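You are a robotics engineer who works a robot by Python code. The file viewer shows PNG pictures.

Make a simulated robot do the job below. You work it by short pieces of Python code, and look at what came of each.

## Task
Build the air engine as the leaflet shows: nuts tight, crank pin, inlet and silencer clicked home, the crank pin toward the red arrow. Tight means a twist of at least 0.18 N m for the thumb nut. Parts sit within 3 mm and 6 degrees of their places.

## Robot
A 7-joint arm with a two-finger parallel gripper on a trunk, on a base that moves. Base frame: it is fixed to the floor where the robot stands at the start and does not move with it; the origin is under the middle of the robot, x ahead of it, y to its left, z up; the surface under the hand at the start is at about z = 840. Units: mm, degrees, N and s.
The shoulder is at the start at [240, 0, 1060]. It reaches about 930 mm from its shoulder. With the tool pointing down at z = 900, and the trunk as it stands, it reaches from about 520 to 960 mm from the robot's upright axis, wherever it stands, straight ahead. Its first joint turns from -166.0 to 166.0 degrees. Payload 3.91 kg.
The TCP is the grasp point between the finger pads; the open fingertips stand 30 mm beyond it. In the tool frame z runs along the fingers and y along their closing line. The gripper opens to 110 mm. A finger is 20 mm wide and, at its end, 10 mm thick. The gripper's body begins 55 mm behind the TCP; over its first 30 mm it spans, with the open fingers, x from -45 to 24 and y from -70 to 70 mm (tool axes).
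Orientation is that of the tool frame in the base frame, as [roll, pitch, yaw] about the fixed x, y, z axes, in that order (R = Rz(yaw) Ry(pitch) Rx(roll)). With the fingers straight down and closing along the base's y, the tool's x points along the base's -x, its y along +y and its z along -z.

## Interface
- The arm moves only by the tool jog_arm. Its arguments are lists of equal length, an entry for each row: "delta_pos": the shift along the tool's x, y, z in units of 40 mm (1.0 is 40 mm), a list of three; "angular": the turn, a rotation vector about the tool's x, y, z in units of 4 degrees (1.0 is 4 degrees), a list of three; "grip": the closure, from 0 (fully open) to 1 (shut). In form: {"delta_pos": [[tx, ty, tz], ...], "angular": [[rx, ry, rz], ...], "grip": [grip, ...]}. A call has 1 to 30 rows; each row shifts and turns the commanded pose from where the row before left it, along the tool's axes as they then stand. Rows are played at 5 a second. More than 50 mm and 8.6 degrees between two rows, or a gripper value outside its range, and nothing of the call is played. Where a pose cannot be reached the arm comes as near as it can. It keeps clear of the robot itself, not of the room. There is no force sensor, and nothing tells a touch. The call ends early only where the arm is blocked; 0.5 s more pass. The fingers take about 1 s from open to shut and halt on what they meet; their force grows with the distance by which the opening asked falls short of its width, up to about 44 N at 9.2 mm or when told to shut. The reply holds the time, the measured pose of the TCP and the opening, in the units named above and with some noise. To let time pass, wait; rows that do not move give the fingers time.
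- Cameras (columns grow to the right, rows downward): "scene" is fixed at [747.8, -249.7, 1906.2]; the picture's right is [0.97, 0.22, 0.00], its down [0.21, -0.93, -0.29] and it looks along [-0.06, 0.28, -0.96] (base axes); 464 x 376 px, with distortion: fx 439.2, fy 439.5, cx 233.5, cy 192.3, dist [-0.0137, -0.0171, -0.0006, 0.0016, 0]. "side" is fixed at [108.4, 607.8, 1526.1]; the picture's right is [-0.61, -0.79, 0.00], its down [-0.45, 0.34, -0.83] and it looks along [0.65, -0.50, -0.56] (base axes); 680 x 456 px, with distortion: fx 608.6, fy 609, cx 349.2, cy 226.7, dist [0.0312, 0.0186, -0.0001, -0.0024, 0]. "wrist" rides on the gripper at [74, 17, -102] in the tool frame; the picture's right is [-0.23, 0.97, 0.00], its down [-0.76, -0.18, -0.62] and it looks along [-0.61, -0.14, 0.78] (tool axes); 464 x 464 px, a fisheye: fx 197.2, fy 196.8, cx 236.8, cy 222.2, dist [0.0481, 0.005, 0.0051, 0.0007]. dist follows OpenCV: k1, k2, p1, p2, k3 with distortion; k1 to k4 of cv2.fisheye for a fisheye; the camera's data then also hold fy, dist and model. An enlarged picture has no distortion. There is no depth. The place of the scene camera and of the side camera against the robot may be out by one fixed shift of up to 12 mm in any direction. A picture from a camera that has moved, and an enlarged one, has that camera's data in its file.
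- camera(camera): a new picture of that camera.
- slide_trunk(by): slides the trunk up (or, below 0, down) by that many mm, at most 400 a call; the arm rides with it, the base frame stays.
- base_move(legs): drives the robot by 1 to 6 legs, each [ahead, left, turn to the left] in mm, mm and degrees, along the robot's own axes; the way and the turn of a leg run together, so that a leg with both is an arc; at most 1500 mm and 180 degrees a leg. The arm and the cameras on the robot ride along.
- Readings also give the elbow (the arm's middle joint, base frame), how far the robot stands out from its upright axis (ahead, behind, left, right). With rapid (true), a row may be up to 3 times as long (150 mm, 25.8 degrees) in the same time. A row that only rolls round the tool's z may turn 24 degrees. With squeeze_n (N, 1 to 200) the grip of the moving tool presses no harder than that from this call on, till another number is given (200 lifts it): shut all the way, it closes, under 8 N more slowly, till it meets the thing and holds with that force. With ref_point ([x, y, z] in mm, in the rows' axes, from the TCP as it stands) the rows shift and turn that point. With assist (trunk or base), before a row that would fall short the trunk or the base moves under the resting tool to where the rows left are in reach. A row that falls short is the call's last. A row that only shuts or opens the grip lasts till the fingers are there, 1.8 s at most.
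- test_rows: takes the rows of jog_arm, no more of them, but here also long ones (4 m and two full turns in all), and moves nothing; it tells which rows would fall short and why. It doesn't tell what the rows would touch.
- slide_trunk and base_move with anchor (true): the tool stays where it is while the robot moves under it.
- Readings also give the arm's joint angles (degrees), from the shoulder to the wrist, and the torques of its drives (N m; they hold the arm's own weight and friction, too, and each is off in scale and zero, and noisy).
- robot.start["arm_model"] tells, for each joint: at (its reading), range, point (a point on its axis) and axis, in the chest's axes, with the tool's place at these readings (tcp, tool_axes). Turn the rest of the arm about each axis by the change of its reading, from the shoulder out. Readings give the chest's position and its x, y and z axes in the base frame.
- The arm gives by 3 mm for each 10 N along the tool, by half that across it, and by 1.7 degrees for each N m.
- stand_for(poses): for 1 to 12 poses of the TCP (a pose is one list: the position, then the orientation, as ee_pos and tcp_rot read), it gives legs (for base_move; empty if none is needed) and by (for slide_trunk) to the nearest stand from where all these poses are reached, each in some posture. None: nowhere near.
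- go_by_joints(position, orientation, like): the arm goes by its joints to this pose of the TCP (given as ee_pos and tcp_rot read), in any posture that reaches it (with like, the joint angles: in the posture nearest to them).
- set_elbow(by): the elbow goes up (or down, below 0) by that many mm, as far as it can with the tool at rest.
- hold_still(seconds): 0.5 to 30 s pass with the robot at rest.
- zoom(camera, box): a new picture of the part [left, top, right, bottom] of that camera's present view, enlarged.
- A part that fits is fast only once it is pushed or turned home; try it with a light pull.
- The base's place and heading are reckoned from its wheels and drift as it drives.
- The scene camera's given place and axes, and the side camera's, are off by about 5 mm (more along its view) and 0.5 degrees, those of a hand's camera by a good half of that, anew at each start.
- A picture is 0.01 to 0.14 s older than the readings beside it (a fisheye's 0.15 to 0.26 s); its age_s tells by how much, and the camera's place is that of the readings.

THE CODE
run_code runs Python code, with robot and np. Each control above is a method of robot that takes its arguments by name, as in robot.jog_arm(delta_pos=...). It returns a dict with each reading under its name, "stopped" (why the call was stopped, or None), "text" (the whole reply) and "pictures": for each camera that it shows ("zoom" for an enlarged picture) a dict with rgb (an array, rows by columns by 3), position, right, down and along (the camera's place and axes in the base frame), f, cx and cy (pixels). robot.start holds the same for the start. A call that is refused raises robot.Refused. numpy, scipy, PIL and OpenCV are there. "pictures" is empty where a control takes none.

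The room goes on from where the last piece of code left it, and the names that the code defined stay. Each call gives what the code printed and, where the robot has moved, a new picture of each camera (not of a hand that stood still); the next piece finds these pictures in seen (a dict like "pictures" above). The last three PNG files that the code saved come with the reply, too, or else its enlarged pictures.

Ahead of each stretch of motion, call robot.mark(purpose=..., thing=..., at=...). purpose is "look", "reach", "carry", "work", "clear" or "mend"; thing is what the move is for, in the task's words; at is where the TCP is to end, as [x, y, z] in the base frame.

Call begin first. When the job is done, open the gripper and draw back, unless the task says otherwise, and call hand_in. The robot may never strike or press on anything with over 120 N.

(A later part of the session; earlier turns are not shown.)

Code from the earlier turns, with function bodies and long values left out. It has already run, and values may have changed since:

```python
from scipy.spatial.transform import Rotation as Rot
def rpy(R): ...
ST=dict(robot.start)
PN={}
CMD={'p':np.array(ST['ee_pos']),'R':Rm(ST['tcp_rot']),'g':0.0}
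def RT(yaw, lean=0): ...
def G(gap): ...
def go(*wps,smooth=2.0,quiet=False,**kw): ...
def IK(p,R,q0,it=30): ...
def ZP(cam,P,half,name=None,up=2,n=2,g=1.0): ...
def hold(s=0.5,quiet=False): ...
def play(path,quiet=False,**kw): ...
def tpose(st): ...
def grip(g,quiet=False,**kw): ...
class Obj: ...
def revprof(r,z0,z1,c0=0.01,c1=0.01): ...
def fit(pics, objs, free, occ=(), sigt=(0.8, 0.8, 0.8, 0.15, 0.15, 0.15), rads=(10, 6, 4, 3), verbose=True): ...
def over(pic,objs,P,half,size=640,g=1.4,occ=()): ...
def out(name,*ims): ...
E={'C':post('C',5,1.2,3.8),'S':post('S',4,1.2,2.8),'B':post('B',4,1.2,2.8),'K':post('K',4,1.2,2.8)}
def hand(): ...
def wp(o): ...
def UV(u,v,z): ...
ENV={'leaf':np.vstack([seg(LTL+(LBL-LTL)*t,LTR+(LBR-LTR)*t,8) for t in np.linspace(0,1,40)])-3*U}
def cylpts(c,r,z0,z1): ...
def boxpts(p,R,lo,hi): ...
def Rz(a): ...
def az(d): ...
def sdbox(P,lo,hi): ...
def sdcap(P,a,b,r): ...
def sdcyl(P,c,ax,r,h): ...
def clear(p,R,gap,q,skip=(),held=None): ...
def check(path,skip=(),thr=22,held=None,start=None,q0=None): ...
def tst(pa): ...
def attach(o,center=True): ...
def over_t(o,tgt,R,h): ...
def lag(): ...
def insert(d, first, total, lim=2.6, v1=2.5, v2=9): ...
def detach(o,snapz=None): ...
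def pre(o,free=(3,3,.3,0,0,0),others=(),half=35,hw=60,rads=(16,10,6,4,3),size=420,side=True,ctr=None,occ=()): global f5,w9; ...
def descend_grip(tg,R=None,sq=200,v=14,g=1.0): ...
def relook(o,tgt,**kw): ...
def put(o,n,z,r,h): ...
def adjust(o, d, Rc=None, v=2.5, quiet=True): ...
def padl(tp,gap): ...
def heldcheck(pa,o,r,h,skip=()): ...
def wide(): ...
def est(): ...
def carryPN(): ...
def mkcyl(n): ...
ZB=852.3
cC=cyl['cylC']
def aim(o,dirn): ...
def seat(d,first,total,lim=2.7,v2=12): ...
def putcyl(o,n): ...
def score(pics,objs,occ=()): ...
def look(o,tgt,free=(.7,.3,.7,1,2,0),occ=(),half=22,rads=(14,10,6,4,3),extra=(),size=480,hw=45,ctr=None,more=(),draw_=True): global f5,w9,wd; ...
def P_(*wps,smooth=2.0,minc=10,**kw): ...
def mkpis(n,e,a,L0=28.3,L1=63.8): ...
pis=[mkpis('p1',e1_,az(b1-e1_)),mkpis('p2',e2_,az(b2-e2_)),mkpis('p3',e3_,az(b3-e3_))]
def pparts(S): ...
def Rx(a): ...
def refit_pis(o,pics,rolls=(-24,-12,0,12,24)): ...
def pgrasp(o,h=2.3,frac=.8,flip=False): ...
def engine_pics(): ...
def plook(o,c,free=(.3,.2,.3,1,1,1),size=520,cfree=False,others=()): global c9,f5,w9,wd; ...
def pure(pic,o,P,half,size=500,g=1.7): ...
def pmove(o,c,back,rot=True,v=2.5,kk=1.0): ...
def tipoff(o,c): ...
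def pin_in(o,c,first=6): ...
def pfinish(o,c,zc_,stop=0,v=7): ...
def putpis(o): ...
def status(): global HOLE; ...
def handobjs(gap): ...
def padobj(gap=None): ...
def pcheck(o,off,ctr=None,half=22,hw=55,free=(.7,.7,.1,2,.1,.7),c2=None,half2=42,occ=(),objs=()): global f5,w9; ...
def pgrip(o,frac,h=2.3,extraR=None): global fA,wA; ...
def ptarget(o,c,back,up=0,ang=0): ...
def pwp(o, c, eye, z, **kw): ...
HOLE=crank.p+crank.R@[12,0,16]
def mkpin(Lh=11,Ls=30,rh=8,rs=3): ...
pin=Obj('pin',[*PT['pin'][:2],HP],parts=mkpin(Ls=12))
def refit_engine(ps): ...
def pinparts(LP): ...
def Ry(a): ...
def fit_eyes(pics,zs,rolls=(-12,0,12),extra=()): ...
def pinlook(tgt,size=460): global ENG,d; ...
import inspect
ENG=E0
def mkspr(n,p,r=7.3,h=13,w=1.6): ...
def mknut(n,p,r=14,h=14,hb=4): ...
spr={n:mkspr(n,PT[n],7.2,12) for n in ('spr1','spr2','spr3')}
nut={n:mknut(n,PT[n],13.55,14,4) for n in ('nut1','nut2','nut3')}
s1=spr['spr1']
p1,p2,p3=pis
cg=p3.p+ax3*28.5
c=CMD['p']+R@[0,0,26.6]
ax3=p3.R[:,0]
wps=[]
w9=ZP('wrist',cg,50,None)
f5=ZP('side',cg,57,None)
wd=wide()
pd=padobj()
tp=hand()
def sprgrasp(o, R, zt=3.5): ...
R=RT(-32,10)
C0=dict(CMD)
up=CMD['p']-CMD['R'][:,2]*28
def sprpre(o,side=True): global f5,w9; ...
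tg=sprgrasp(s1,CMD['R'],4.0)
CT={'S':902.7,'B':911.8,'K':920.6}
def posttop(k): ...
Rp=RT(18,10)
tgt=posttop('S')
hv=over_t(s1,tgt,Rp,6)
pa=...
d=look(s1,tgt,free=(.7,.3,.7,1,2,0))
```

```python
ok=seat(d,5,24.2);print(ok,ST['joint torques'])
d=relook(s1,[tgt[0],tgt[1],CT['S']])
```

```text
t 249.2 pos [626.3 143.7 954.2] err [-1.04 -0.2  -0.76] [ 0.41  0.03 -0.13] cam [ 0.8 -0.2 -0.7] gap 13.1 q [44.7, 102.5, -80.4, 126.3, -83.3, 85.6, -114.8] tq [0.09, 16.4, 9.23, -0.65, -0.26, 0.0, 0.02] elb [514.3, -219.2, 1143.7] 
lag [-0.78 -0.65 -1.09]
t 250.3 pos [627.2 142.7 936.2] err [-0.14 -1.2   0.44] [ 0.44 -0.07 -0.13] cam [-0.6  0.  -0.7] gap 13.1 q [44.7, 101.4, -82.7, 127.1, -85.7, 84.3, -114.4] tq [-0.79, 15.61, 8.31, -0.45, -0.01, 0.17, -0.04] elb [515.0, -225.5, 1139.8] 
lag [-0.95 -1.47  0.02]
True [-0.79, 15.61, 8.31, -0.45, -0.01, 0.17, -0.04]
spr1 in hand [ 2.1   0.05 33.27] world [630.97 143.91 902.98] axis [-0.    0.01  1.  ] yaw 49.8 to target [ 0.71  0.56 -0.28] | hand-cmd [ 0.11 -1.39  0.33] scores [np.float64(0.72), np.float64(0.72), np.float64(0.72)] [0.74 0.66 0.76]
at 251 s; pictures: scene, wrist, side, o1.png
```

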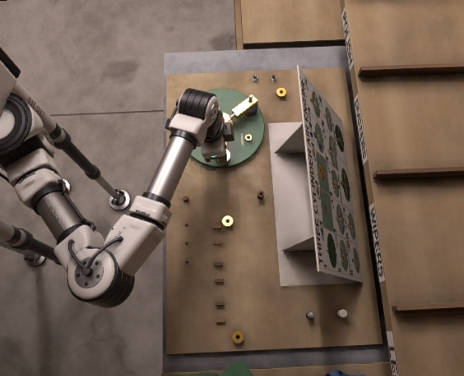

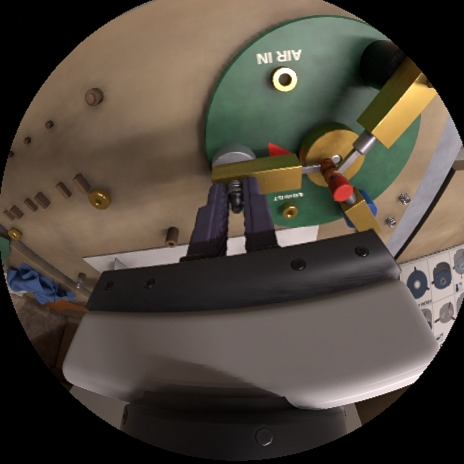

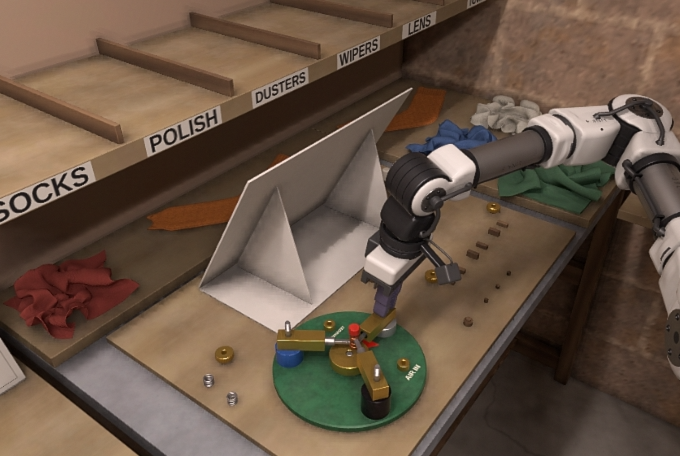

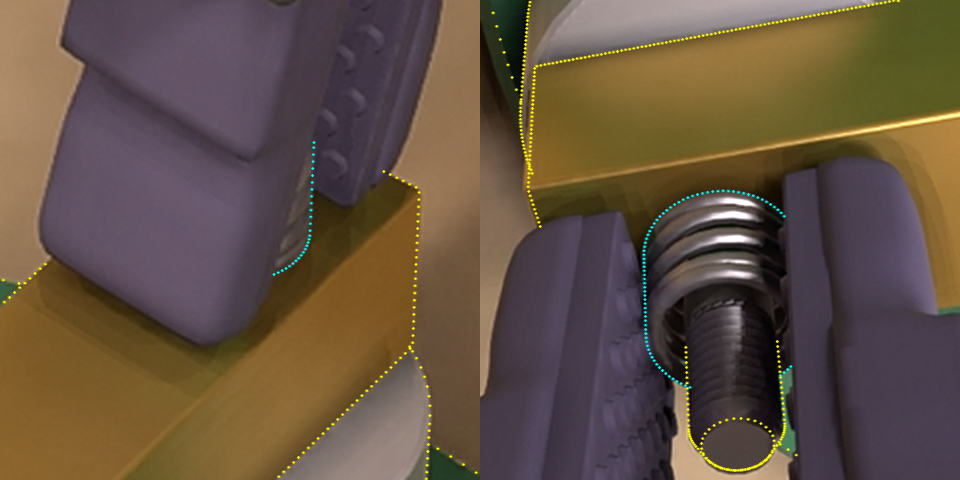

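```python
detach(s1,CT['S']);s1.R=np.eye(3);ENG.append(s1);ENV['spr1']=cylpts(s1.p,7,CT['S'],CT['S']+12)
s2=spr['spr2'];R=RT(25,10);tg=sprgrasp(s2,R,4.0)
C0=dict(CMD);CMD['g']=G(24)
up=CMD['p']+[0,0,34]
pa=P_(dict(p=up,v=22),dict(p=[650,215,988],v=42),dict(p=[690,345,975],R=R,v=44),dict(p=tg+[-2,-5,45],v=38),dict(p=tg+[0,0,19],v=18),skip=('spr1','spr2'))
CMD.update(C0)
robot.mark(purpose='clear',thing='spring',at=up.round(1).tolist())
grip(G(24),quiet=True)
robot.mark(purpose='reach',thing='spring',at=tg.round(1).tolist())
play(pa);hold(quiet=True)
sprpre(s2)
```

```text
12 rows; ik 0.0 q [   0.   99.  -93.   84.  -89.   82. -121.] q7 -121 -113 elbow [ 596.   34. 1116.] {'fing/cylB': (5, 0), 'fing/S': (6, 1)}
t 254.5 pos [706.2 402.4 906.2] err [1.08 0.02 1.36] [ 0.27  0.12 -0.05] cam [-0.2  0.2  0.2] gap 24.1 q [0.3, 99.3, -93.4, 83.7, -88.8, 82.3, -121.2] tq [-0.38, 23.71, 10.12, -0.65, -0.27, -0.11, 0.0] elb [598.4, 32.7, 1118.3] 
moved [ 0.42 -0.09  0.  ] hand-cmd [1.66 0.5  1.26] score [0.35 0.61]
at 255 s; pictures: scene, wrist, side, o1.png
```

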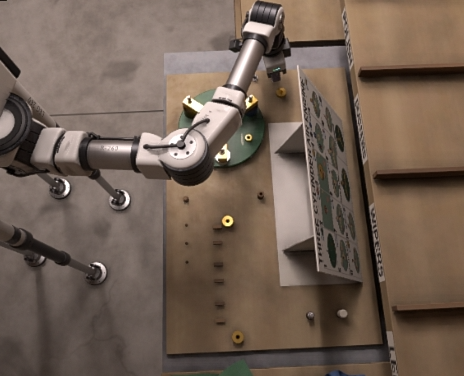

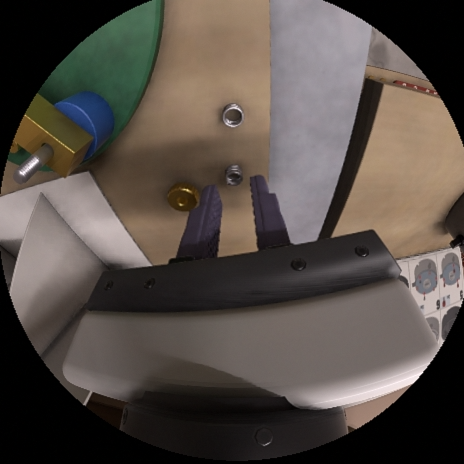

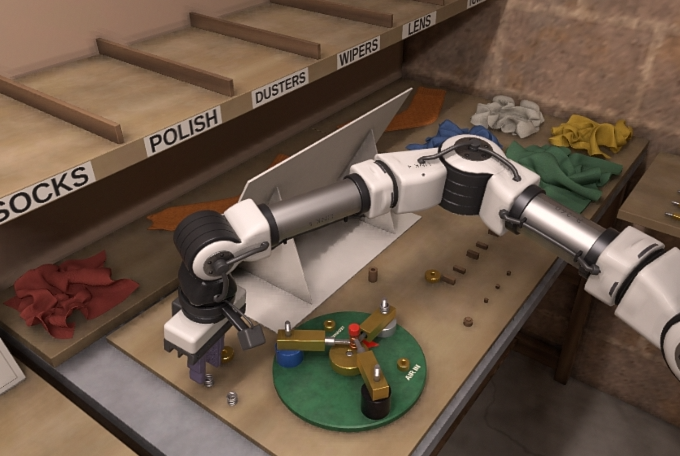

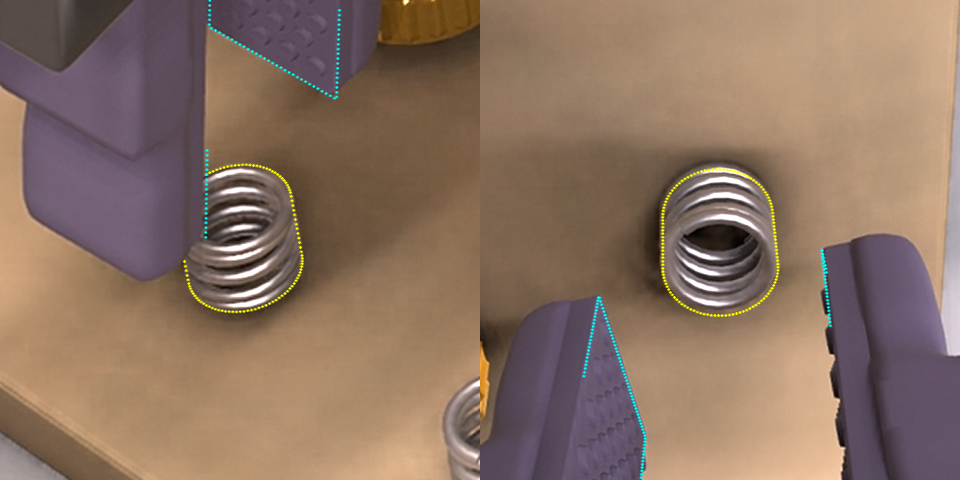

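```python
tg=sprgrasp(s2,CMD['R'],4.0)
descend_grip(tg,sq=20);attach(s2)
Rp=RT(20,10);tgt=posttop('B');hv=over_t(s2,tgt,Rp,6)
pa=P_(dict(p=CMD['p']+[-3,-4,30],v=20),dict(p=[688,350,972],v=36),dict(p=hv+[4,10,8],R=Rp,v=30),dict(p=hv,v=10),skip=('spr2',))
robot.mark(purpose='carry',thing='spring',at=over_t(s2,[tgt[0],tgt[1],CT['B']],Rp,0).round(1).tolist())
play(pa);hold(quiet=True)
d=look(s2,tgt,free=(.7,.3,.7,1,2,0))
```

```text
t 257.1 pos [705.9 401.6 886.6] err [ 1.19 -0.44  1.39] [ 0.27  0.12 -0.05] cam [-0.2  0.  -1.6] gap 13.7 q [0.6, 97.8, -94.8, 84.5, -90.2, 80.7, -120.5] tq [-0.26, 24.0, 10.33, -0.31, -0.22, 0.02, -0.06] elb [596.4, 30.9, 1106.6] 
spr2 in hand [ 0.62  0.   33.63]
9 rows; ik 0.0 q [  19.  106.  -85.  105.  -82.   87. -113.] q7 -120 -113 elbow [ 578.  -79. 1164.] {'fing/B': (10, 8)}
t 259.2 pos [662.5 288.8 977.3] err [-1.35 -2.04  1.11] [0.43 0.26 0.19] cam [ 0.2  1.2 -0.4] gap 13.7 q [19.4, 105.7, -84.0, 105.3, -82.2, 87.3, -113.1] tq [-0.56, 19.09, 10.48, -0.91, -0.24, 0.01, -0.01] elb [579.8, -80.7, 1161.7] 
spr2 in hand [ 1.3   0.01 33.43] world [667.69 291.33 943.71] axis [0.01 0.   1.  ] yaw -4.6 to target [ 1.07  1.31 -6.75] | hand-cmd [-0.12 -1.27  0.7 ] scores [np.float64(0.75), np.float64(0.75), np.float64(0.76)] [0.76 0.7  0.8 ]
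at 260 s; pictures: scene, wrist, side, o1.png
```

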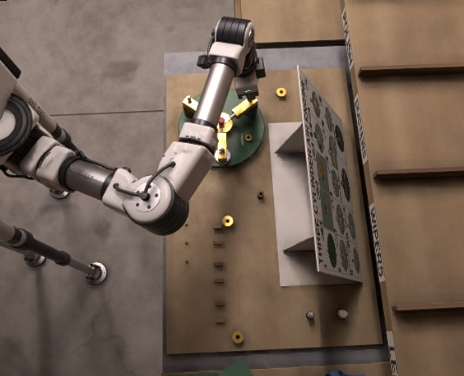

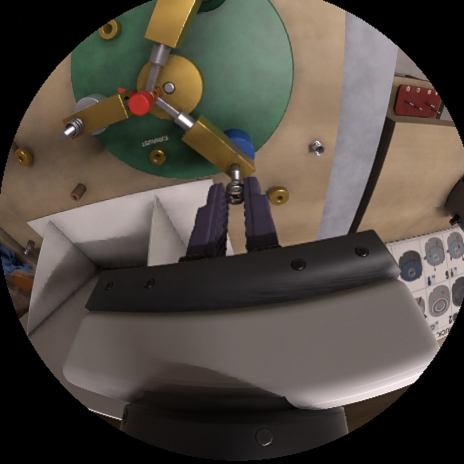

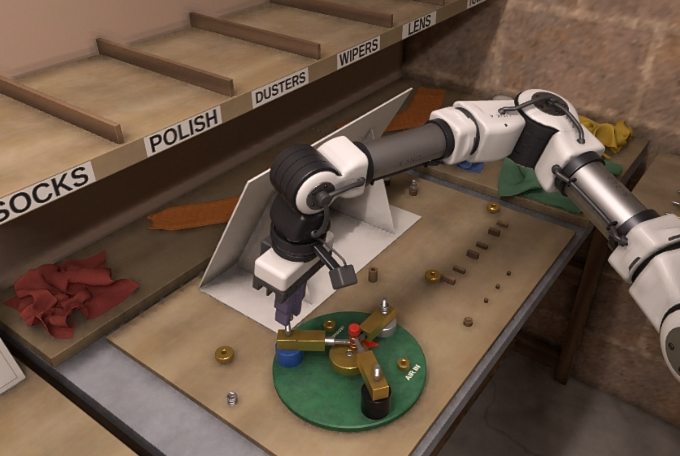

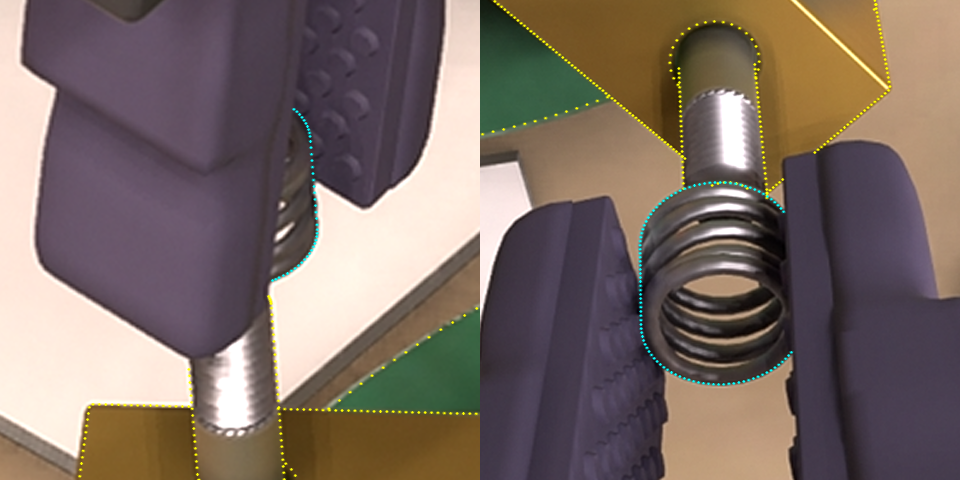

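```python
ok=seat(d,5,24.5);print(ok,ST['joint torques'])
d=look(s2,[tgt[0],tgt[1],CT['B']],free=(.2,.1,.2,.4,.4,0));os.replace('o1.png','o2.png') if 'os' in globals() else None
assert ok and abs(d[2])<1.6 and np.hypot(*d[:2])<2
detach(s2,CT['B']);s2.R=np.eye(3);ENG.append(s2);ENV['spr2']=cylpts(s2.p,7,CT['B'],CT['B']+12)
s3=spr['spr3'];R=RT(25,10);tg=sprgrasp(s3,R,4.0)
C0=dict(CMD);CMD['g']=G(24)
up=CMD['p']+[0,0,34]
pa=P_(dict(p=up,v=22),dict(p=[660,345,978],R=R,v=36),dict(p=tg+[0,-5,42],v=36),dict(p=tg+[0,0,19],v=18),skip=('spr3','spr2'))
CMD.update(C0)
robot.mark(purpose='clear',thing='spring',at=up.round(1).tolist())
grip(G(24),quiet=True)
robot.mark(purpose='reach',thing='spring',at=tg.round(1).tolist())
play(pa);hold(quiet=True)
sprpre(s3)
```

```text
t 261.8 pos [665.2 291.  962.8] err [ 0.27 -1.15 -1.64] [0.21 0.29 0.25] cam [0.5 1.3 0.7] gap 13.7 q [19.0, 104.8, -85.3, 105.3, -83.4, 86.3, -112.9] tq [0.1, 19.46, 10.6, -0.76, -0.31, -0.02, 0.0] elb [579.3, -78.8, 1150.9] 
lag [ 0.28 -0.55 -1.09]
t 263.1 pos [664.7 291.1 944.2] err [-0.23 -1.05 -0.75] [ 0.38 -0.18  0.15] cam [0.1 0.3 0.9] gap 13.2 q [19.1, 103.7, -87.1, 106.5, -85.6, 84.7, -112.0] tq [-0.44, 19.35, 9.77, -0.39, -0.06, 0.07, -0.02] elb [580.8, -81.3, 1145.7] 
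lag [-0.46 -1.08  0.04]
True [-0.44, 19.35, 9.77, -0.39, -0.06, 0.07, -0.02]
spr2 in hand [ 1.1  0.1 33.4] world [670.39 293.36 911.79] axis [-0.    0.01  1.  ] yaw -4.7 to target [-1.62 -0.72  0.01] | hand-cmd [ 1.05 -0.75 -0.1 ] scores [np.float64(0.61), np.float64(0.61), np.float64(0.61)] [0.71 0.56 0.56]
9 rows; ik 0.0 q [   3.  101.  -93.   95.  -89.   83. -113.] q7 -115 -112 elbow [ 596.   16. 1122.] {'fing/B': (3, 2), 'fing/cylA': (4, 0)}
t 266.2 pos [654.6 391.2 905.4] err [-1.16 -0.46  0.56] [ 0.04 -0.09 -0.1 ] cam [0.1 1.6 1.4] gap 24.1 q [3.2, 100.7, -92.7, 95.1, -88.9, 82.3, -112.7] tq [0.44, 21.63, 10.73, -0.23, -0.31, -0.04, -0.03] elb [594.0, 16.3, 1123.9] 
moved [ 0.22 -0.13  0.  ] hand-cmd [-1.3   0.69  1.3 ] score [0.36 0.67]
at 267 s; pictures: scene, wrist, side, o1.png
```

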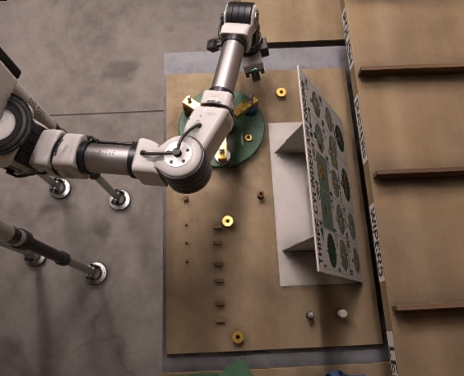

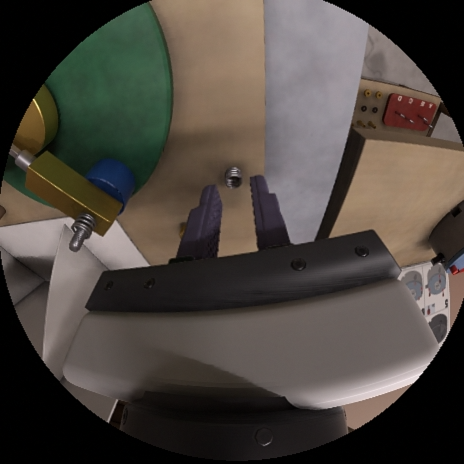

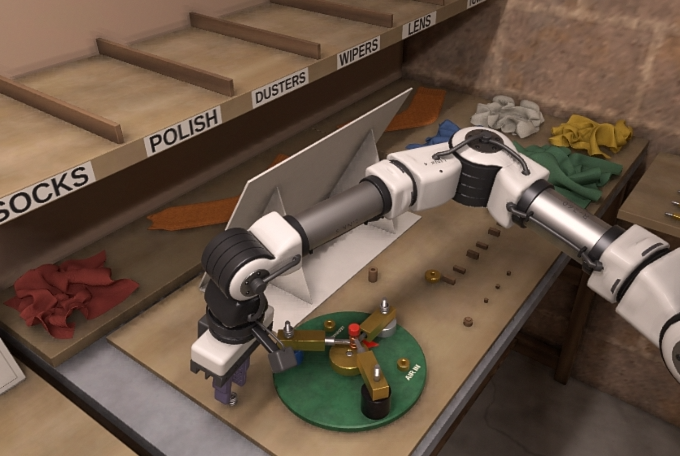

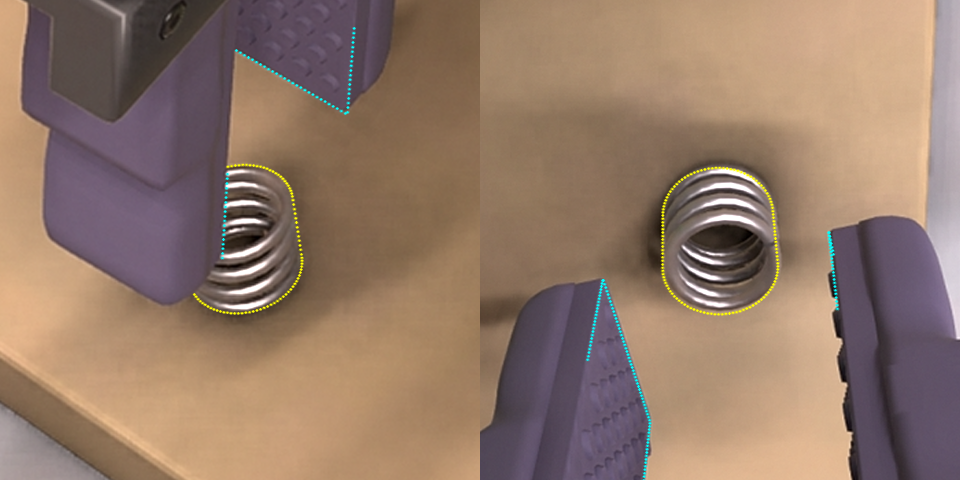

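```python
tg=sprgrasp(s3,CMD['R'],4.0)
descend_grip(tg,sq=20);attach(s3)
Rp=RT(25,10);tgt=posttop('K');hv=over_t(s3,tgt,Rp,6)
pa=P_(dict(p=CMD['p']+[-4,-2,28],v=20),dict(p=[590,330,975],v=42),dict(p=hv+[9,10,8],R=Rp,v=36),dict(p=hv,v=10),skip=('spr3',))
robot.mark(purpose='carry',thing='spring',at=over_t(s3,[tgt[0],tgt[1],CT['K']],Rp,0).round(1).tolist())
play(pa);hold(quiet=True)
d=look(s3,tgt,free=(.7,.3,.7,1,2,0))
```

```text
t 268.9 pos [656.8 391.6 885.6] err [0.17 0.42 0.41] [ 0.13 -0.05 -0.08] cam [ 0.7 -0.3  0.5] gap 13.5 q [3.2, 99.3, -94.2, 95.1, -90.5, 80.8, -112.6] tq [0.27, 21.87, 10.96, -0.53, -0.2, 0.02, -0.09] elb [595.7, 17.6, 1115.9] 
spr3 in hand [ 2.15  0.   33.98]
11 rows; ik 0.0 q [ 26. 108. -75. 131. -76.  88. -98.] q7 -113 -98 elbow [ 559. -120. 1179.] {'fing/K': (10, 10), 'body/B': (21, 0)}
t 271.4 pos [517.5 248.1 984.8] err [-0.91 -0.81 -0.85] [ 0.31 -0.19 -0.06] cam [0.9 1.5 1.5] gap 13.8 q [26.4, 107.1, -74.9, 131.5, -77.5, 88.0, -97.4] tq [-0.01, 14.33, 8.45, -1.35, -0.26, 0.01, -0.03] elb [559.0, -121.7, 1175.2] 
spr3 in hand [ 2.04  0.03 35.23] world [522.08 250.31 949.58] axis [-0.02  0.01  1.  ] yaw -0.1 to target [-0.24  0.2  -3.77] | hand-cmd [-0.06 -0.56 -1.04] scores [np.float64(0.69), np.float64(0.69)] [0.77 0.66 0.63]
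at 272 s; pictures: scene, wrist, side, o1.png
```

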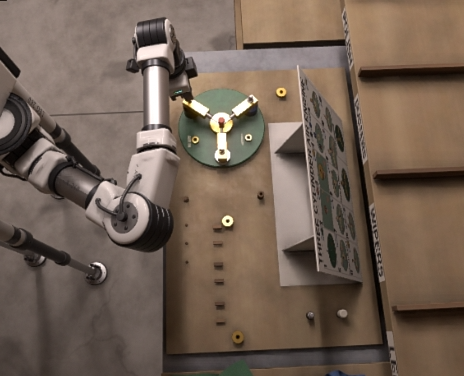

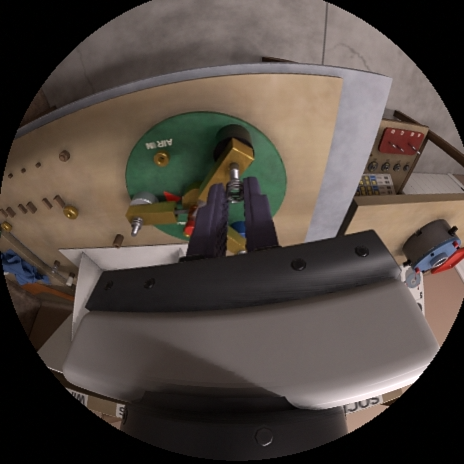

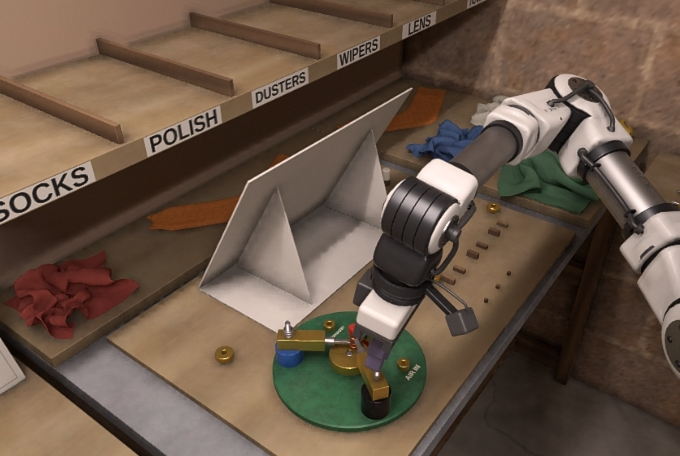

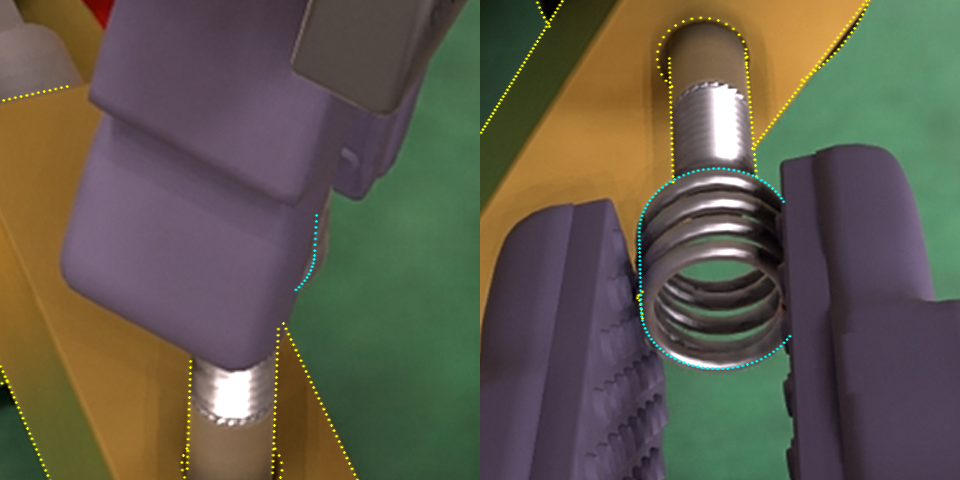

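```python
s3.p=np.array([3.1,0,33.5]);s3.R=s3.R@np.eye(3)
d=look(s3,tgt,free=(.4,.2,.4,1,1,0),rads=(6,4,3))
```

```text
spr3 in hand [ 2.84  0.08 33.4 ] world [521.02 249.86 951.27] axis [-0.02  0.    1.  ] yaw -0.1 to target [ 0.82  0.65 -5.45] | hand-cmd [-0.1  -0.59 -1.01] scores [np.float64(0.7), np.float64(0.7)] [0.76 0.66 0.69]
at 272 s; pictures: o1.png
```

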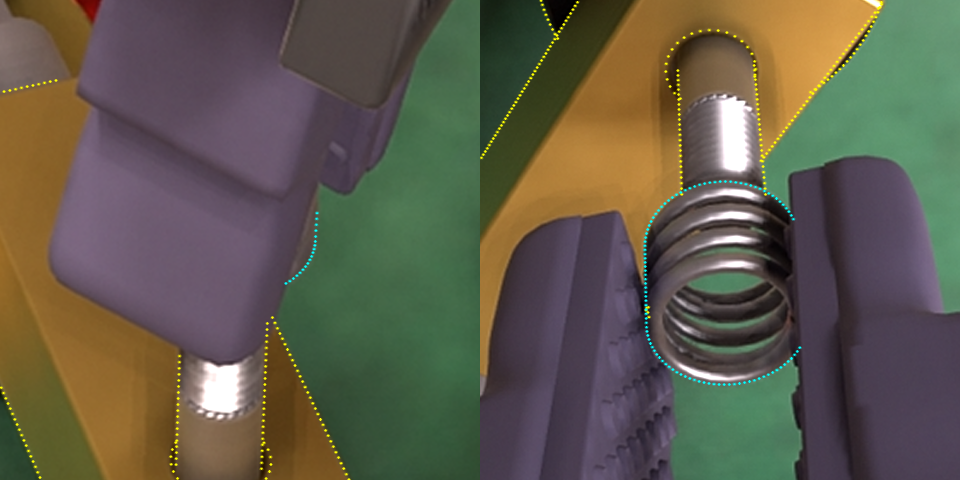

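```python
ok=seat(d,5,24.5);print(ok,ST['joint torques'])
d=look(s3,[tgt[0],tgt[1],CT['K']],free=(.2,.1,.2,.4,.4,0),rads=(10,6,4,3))
n1=nut['nut1']
print(ENV['blk0'].min(0),ENV['blk0'].max(0))
q=np.array(ST['joint angles'])
for yaw in (40,30,15,0,-15,-30):
    p=n1.p+[0,0,33.5];qq,e=IK(p,RT(yaw,0),q,it=80);c=clear(p,RT(yaw,0),38,qq,('nut1',))
    print(yaw,qq.round(0),{k:round(v,1) for k,v in c.items() if v<20})
print(robot.test_rows(delta_pos=[[0,0,0.002]]*3,angular=[[0,0,5.9]]*3,grip=[1]*3)['text'])
```

```text
t 273.7 pos [519.2 248.4 972. ] err [-0.03 -1.16 -2.19] [ 0.26 -0.1  -0.06] cam [0.9 1.1 1.1] gap 13.8 q [26.2, 106.5, -76.6, 131.9, -79.1, 87.2, -97.1] tq [-0.42, 14.95, 8.62, -1.29, -0.25, 0.03, -0.1] elb [561.5, -119.8, 1170.3] 
lag [ 0.25 -0.74 -1.39]
t 274.8 pos [518.7 248.1 953.8] err [-0.53 -1.46 -1.39] [ 0.26 -0.1  -0.06] cam [-0.9  1.7  1.6] gap 13.8 q [26.1, 105.4, -79.2, 133.1, -81.6, 85.7, -96.3] tq [0.44, 14.33, 8.59, -1.04, -0.28, 0.07, 0.0] elb [564.5, -121.8, 1163.2] 
lag [-1.49 -0.54 -0.21]
True [0.44, 14.33, 8.59, -1.04, -0.28, 0.07, 0.0]
spr3 in hand [ 2.66  0.12 33.39] world [521.87 249.86 921.53] axis [-0.02  0.01  1.  ] yaw -0.0 to target [-0.04  0.65 -0.93] | hand-cmd [-0.17 -1.35 -0.33] scores [np.float64(0.65), np.float64(0.65), np.float64(0.65)] [0.74 0.64 0.57]
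[648.92 -38.14 853.  ] [673.5 -23.2 863. ]
40 [  59.   94.  -88.  115.  -86.   90. -164.] {('fing', 'blk0'): np.float64(13.8)}
30 [  59.   94.  -88.  115.  -85.   90. -154.] {('fing', 'blk0'): np.float64(10.2), ('fing', 'blk1'): np.float64(18.6)}
15 [  59.   95.  -89.  115.  -85.   89. -139.] {('fing', 'blk0'): np.float64(4.6), ('fing', 'blk1'): np.float64(16.2)}
0 [  59.   96.  -89.  115.  -84.   88. -124.] {('fing', 'blk0'): np.float64(-0.8), ('fing', 'blk1'): np.float64(17.8)}
-15 [  59.   97.  -90.  115.  -84.   88. -109.] {('fing', 'blk0'): np.float64(-3.0), ('fing', 'blk1'): np.float64(16.6)}
-30 [ 59.  97. -90. 115. -83.  87. -94.] {('fing', 'blk0'): np.float64(-5.4), ('fing', 'blk1'): np.float64(17.5)}
every row is in reach
at 275 s; pictures: scene, wrist, side, o1.png
```

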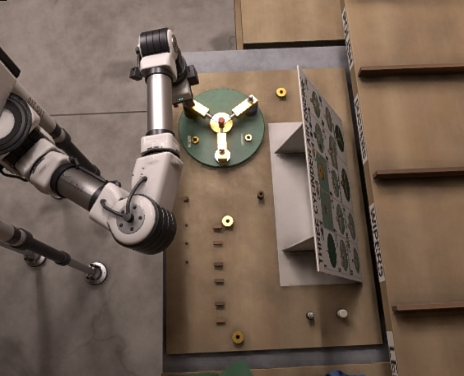

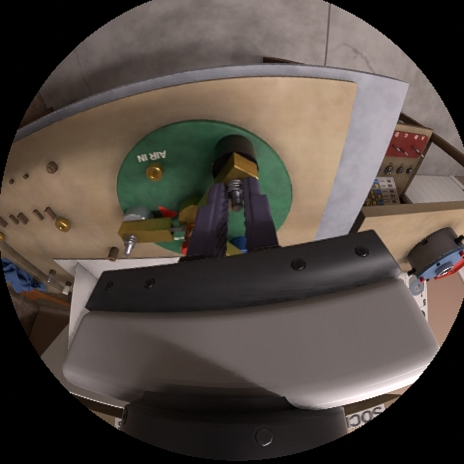

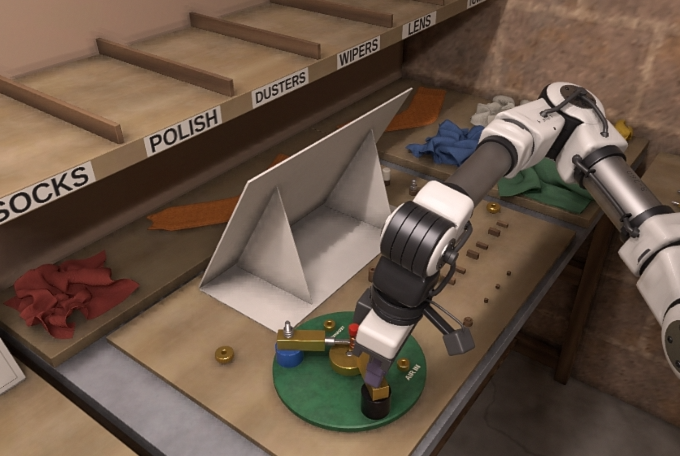

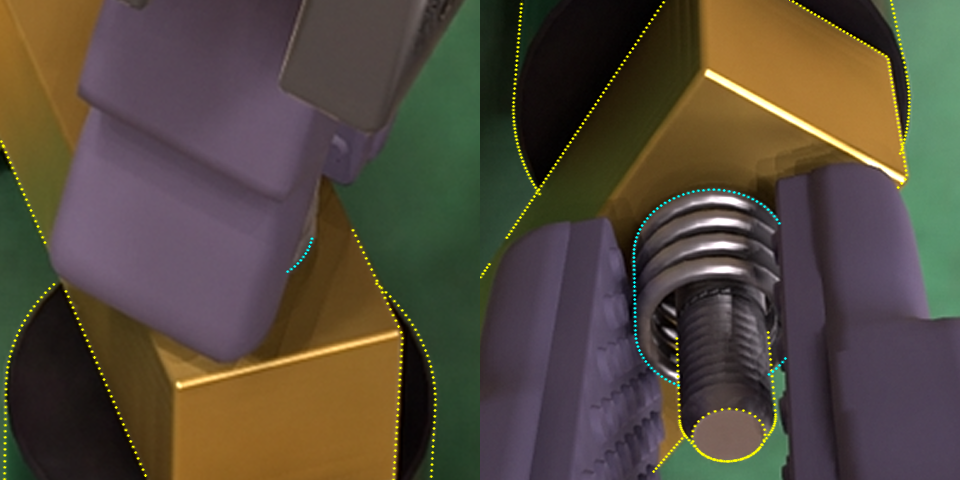

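```python
detach(s3,CT['K']);s3.R=np.eye(3);ENG.append(s3);ENV['spr3']=cylpts(s3.p,7,CT['K'],CT['K']+12)
R=RT(28,0);tg=n1.p+[0,0,33.8]
C0=dict(CMD);CMD['g']=G(24)
up=CMD['p']+[0,0,33]
pa=P_(dict(p=up,v=22),dict(p=[560,170,990],R=RT(26,6),v=42),dict(p=[660,25,945],R=R,g=G(38),v=44),dict(p=tg+[-2,3,36],v=36),dict(p=tg+[0,0,18],v=16),skip=('spr3','nut1'))
CMD.update(C0)
robot.mark(purpose='clear',thing='spring',at=up.round(1).tolist())
grip(G(24),quiet=True)
robot.mark(purpose='reach',thing='thumb nut',at=tg.round(1).tolist())
play(pa);hold(quiet=True)
def nutpre(o,side=True):
    global w9,f5
    k=carryPN();c=o.p+[0,0,12];w9=ZP('wrist',c,50,None);f5=ZP('side',c,57,None);pd=padobj();p0=o.p.copy()
    pics=[w9,f5] if side else [w9]
    PN[k]=np.r_[est()[0]-tpose(ST)[0],0,0,0]
    fit(pics,[o,pd],{o:(.3,.3,.01,0,0,0)},sigt=(2,2,1,.15,.15,.15),rads=(16,10,6,4,3),verbose=False)
    tp=hand();print('moved',o.p-p0,'hand-cmd',tp[0]-CMD['p'],'score',score(pics,[o,pd]),'in hand',tp[1].T@(o.p-tp[0]))
    out('o1',over(f5,[o,pd],c,34,560,g=1.6),over(w9,[o,pd],c,34,560,g=1.6))
nutpre(n1)
```

```text
13 rows; ik 0.0 q [  59.   92.  -84.  115.  -86.   95. -152.] q7 -152 -97 elbow [ 454. -291. 1077.] {'fing/K': (4, 2), 'fing/cylC': (6, 0)}
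t 278.8 pos [681.9 -13.6 904.1] err [-0.82 -1.7   0.  ] [ 0.09  0.05 -0.2 ] cam [0.8 0.1 0.5] gap 37.5 q [59.6, 91.9, -83.8, 115.3, -85.4, 94.6, -151.9] tq [-0.01, 18.28, 10.18, 0.13, -0.1, 0.11, -0.03] elb [452.8, -291.8, 1077.4] 
moved [-0.44  0.31 -0.  ] hand-cmd [-0.64 -1.96  1.  ] score [0.46 0.86] in hand [-1.08  1.8  52.81]
at 279 s; pictures: scene, wrist, side, o1.png
```

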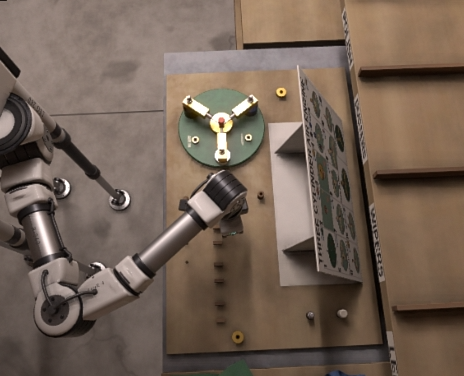

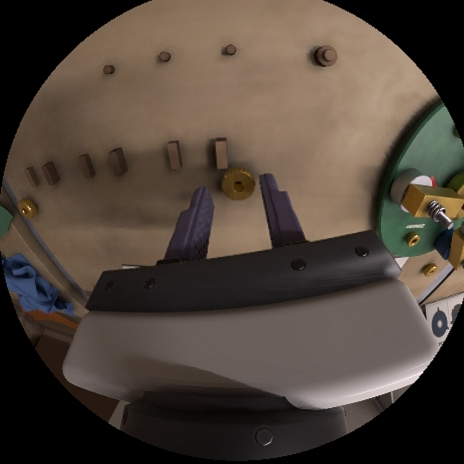

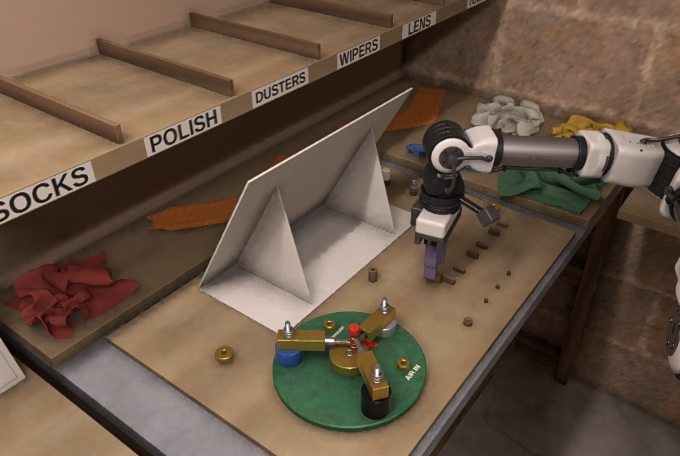

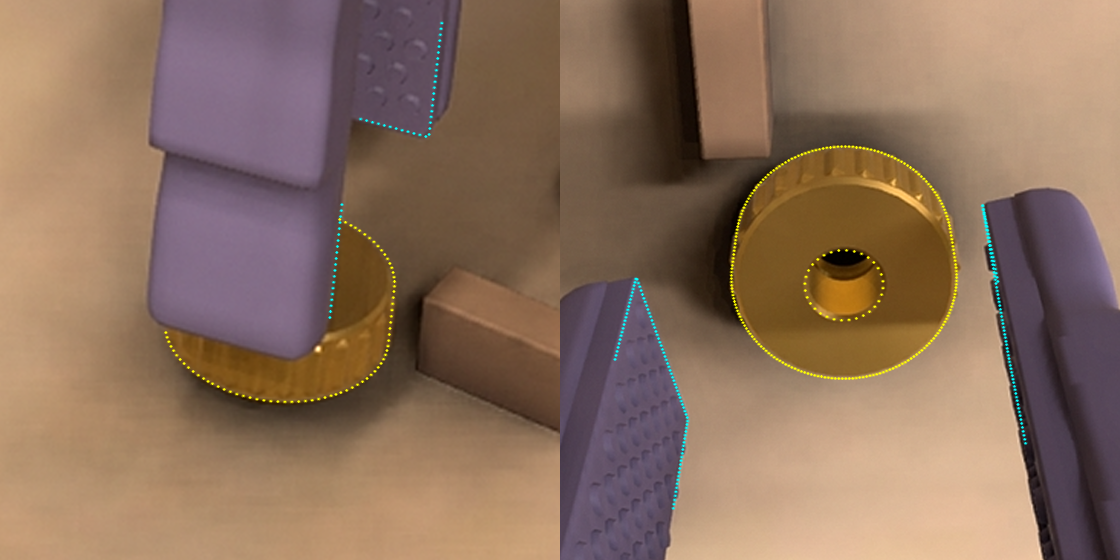

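```python
def nutgrip(o,sq=20,zt=33.8):
    tp=hand();e=tp[1].T@(o.p-tp[0])-[0,0,zt]
    go(dict(p=CMD['p']+tp[1]@(e*[1,1,.4]),v=10),dict(p=CMD['p']+tp[1]@e,v=12),smooth=1.5,quiet=True);grip(1.0,squeeze_n=sq)
    attach(o);o.p=np.array([0,0,zt]);o.R=hand()[1].T
nutgrip(n1)
Rp=RT(55,0);tgt=posttop('S');hv=over_t(n1,tgt,Rp,6)
pa=P_(dict(p=CMD['p']+[-1,2,26],v=20),dict(p=[655,75,968],R=RT(42,0),v=42),dict(p=hv+[3,-10,8],R=Rp,v=36),dict(p=hv,v=10),skip=('nut1',))
robot.mark(purpose='carry',thing='thumb nut',at=over_t(n1,tgt,Rp,-2).round(1).tolist())
play(pa);hold(quiet=True)
d=look(n1,tgt,free=(.7,.3,.7,1,2,0),half=26,hw=50)
```

```text
t 281.8 pos [683.9 -11.3 884.9] err [ 1.03 -1.56 -0.2 ] [ 0.14 -0.04 -0.2 ] cam [-0.4 -0.4  0.2] gap 27.0 q [59.3, 90.6, -86.0, 115.5, -87.6, 93.1, -151.7] tq [-0.52, 18.78, 10.15, 0.28, -0.12, 0.07, -0.06] elb [452.4, -294.6, 1065.6] 
nut1 in hand [ 0.73  0.   32.86]
9 rows; ik 0.0 q [  39.   98.  -77.  118.  -77.   98. -155.] q7 -156 -151 elbow [ 536. -200. 1116.] {'fing/blk0': (8, 0)}
t 284.1 pos [631.9 143.6 965.9] err [ 0.22 -0.88 -1.41] [-0.03 -0.22  0.2 ] cam [0.3 0.7 1.9] gap 27.0 q [39.7, 97.7, -77.4, 118.0, -77.4, 97.4, -155.2] tq [-0.71, 17.54, 9.56, -0.68, -0.1, 0.07, -0.05] elb [537.0, -198.9, 1117.0] 
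nut1 in hand [ 0.54 -0.03 33.41] world [632.81 143.32 933.17] axis [-0.01 -0.    1.  ] yaw 27.3 to target [-1.13  1.16 -5.66] | hand-cmd [ 1.41 -0.67 -0.73] scores [np.float64(0.71), np.float64(0.71), np.float64(0.71)] [0.74 0.69 0.69]
at 285 s; pictures: scene, wrist, side, o1.png
```

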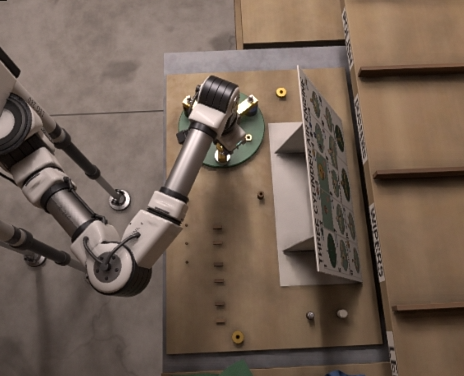

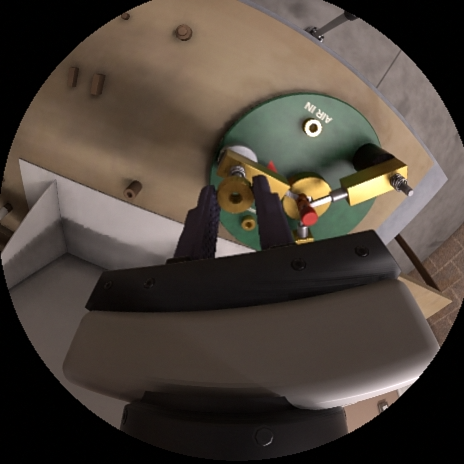

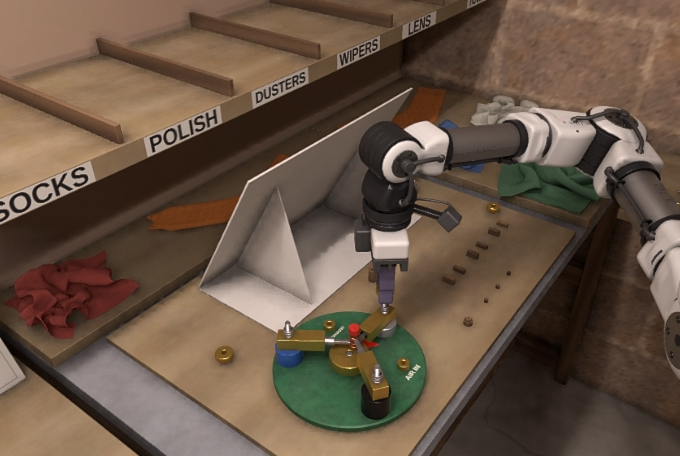

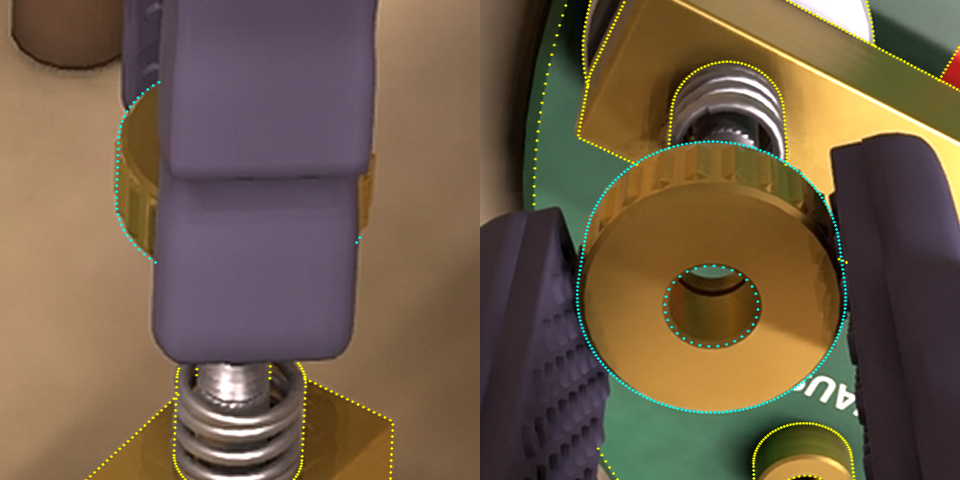

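```python
p0=CMD['p'].copy()
go(dict(p=p0+[d[0],d[1],-2],v=2),dict(p=p0+[d[0],d[1],d[2]+.8],v=3),smooth=1,quiet=True)
d=relook(n1,tgt,half=26,hw=50)
if np.hypot(*d[:2])<.8:
    p0=CMD['p'].copy()
    go(dict(p=p0+[d[0],d[1],-.4],v=1),dict(p=p0+[d[0],d[1],d[2]-4.5],v=2),smooth=1)
    d=relook(n1,tgt,half=26,hw=50);print(lag(),ST['joint torques'])
```

```text
nut1 in hand [ 0.58 -0.06 33.37] world [631.39 144.25 929.55] axis [-0.01 -0.    1.  ] yaw 27.3 to target [ 0.29  0.23 -2.04] | hand-cmd [ 1.12 -0.83  0.46] scores [np.float64(0.69), np.float64(0.7), np.float64(0.69)] [0.73 0.65 0.7 ]
t 287.6 pos [630.1 145.7 955.6] err [-0.74 -0.17 -0.31] [ 0.05 -0.28  0.2 ] cam [-0.4 -0.3  0.5] gap 27.0 q [39.8, 97.0, -78.5, 118.8, -78.5, 96.5, -154.7] tq [0.39, 17.03, 9.74, 0.12, 0.09, 0.28, 0.01] elb [538.1, -203.7, 1112.1] 
nut1 in hand [ 0.62 -0.06 33.34] world [631.14 144.07 922.58] axis [-0.01 -0.    1.  ] yaw 27.3 to target [0.54 0.4  4.93] | hand-cmd [ 0.59 -1.21  0.01] scores [np.float64(0.7), np.float64(0.7), np.float64(0.7)] [0.72 0.67 0.72]
[-1.03 -0.67 -1.13] [-0.09, 18.02, 9.73, -0.21, -0.09, 0.14, -0.04]
at 288 s; pictures: scene, wrist, side, o1.png
```

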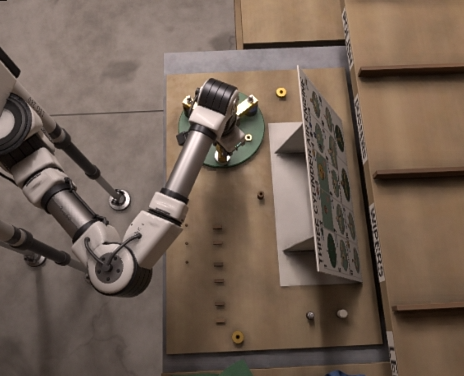

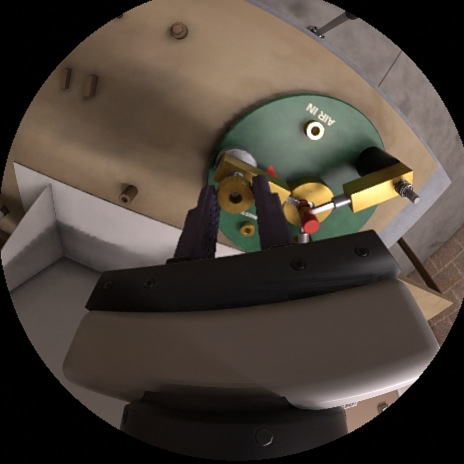

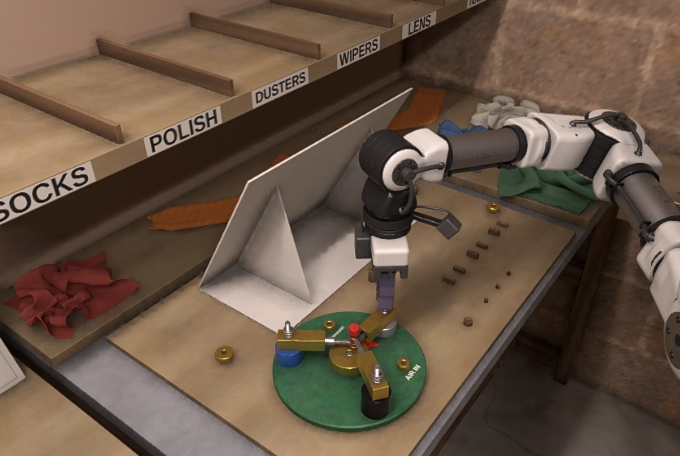

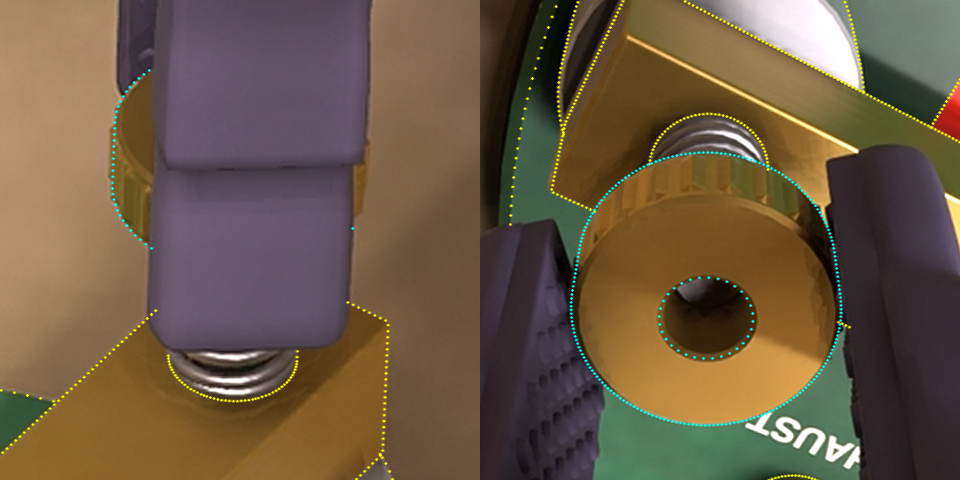

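```python
go(dict(p=CMD['p']+[.3,.25,-4.5],v=2),smooth=1)
d=relook(n1,tgt,half=26,hw=50);print(lag(),ST['joint torques'])
```

```text
t 289.2 pos [630.6 145.4 952. ] err [-0.54 -0.72  0.59] [-0.03 -0.22  0.2 ] cam [-0.   1.2  0.9] gap 27.0 q [39.7, 96.8, -78.9, 118.7, -78.8, 96.4, -154.8] tq [-0.12, 16.09, 9.06, 0.05, -0.03, 0.02, -0.08] elb [539.1, -198.5, 1110.0] 
nut1 in hand [ 0.51 -0.04 33.46] world [631.79 144.18 919.64] axis [-0.01  0.    1.  ] yaw 27.3 to target [-0.11  0.3   7.87] | hand-cmd [ 0.89 -1.45  1.69] scores [np.float64(0.71), np.float64(0.71), np.float64(0.71)] [0.71 0.66 0.75]
[-0.64 -0.34  1.38] [-0.45, 17.28, 8.92, -0.2, -0.04, 0.03, -0.03]
at 290 s; pictures: scene, wrist, side, o1.png
```

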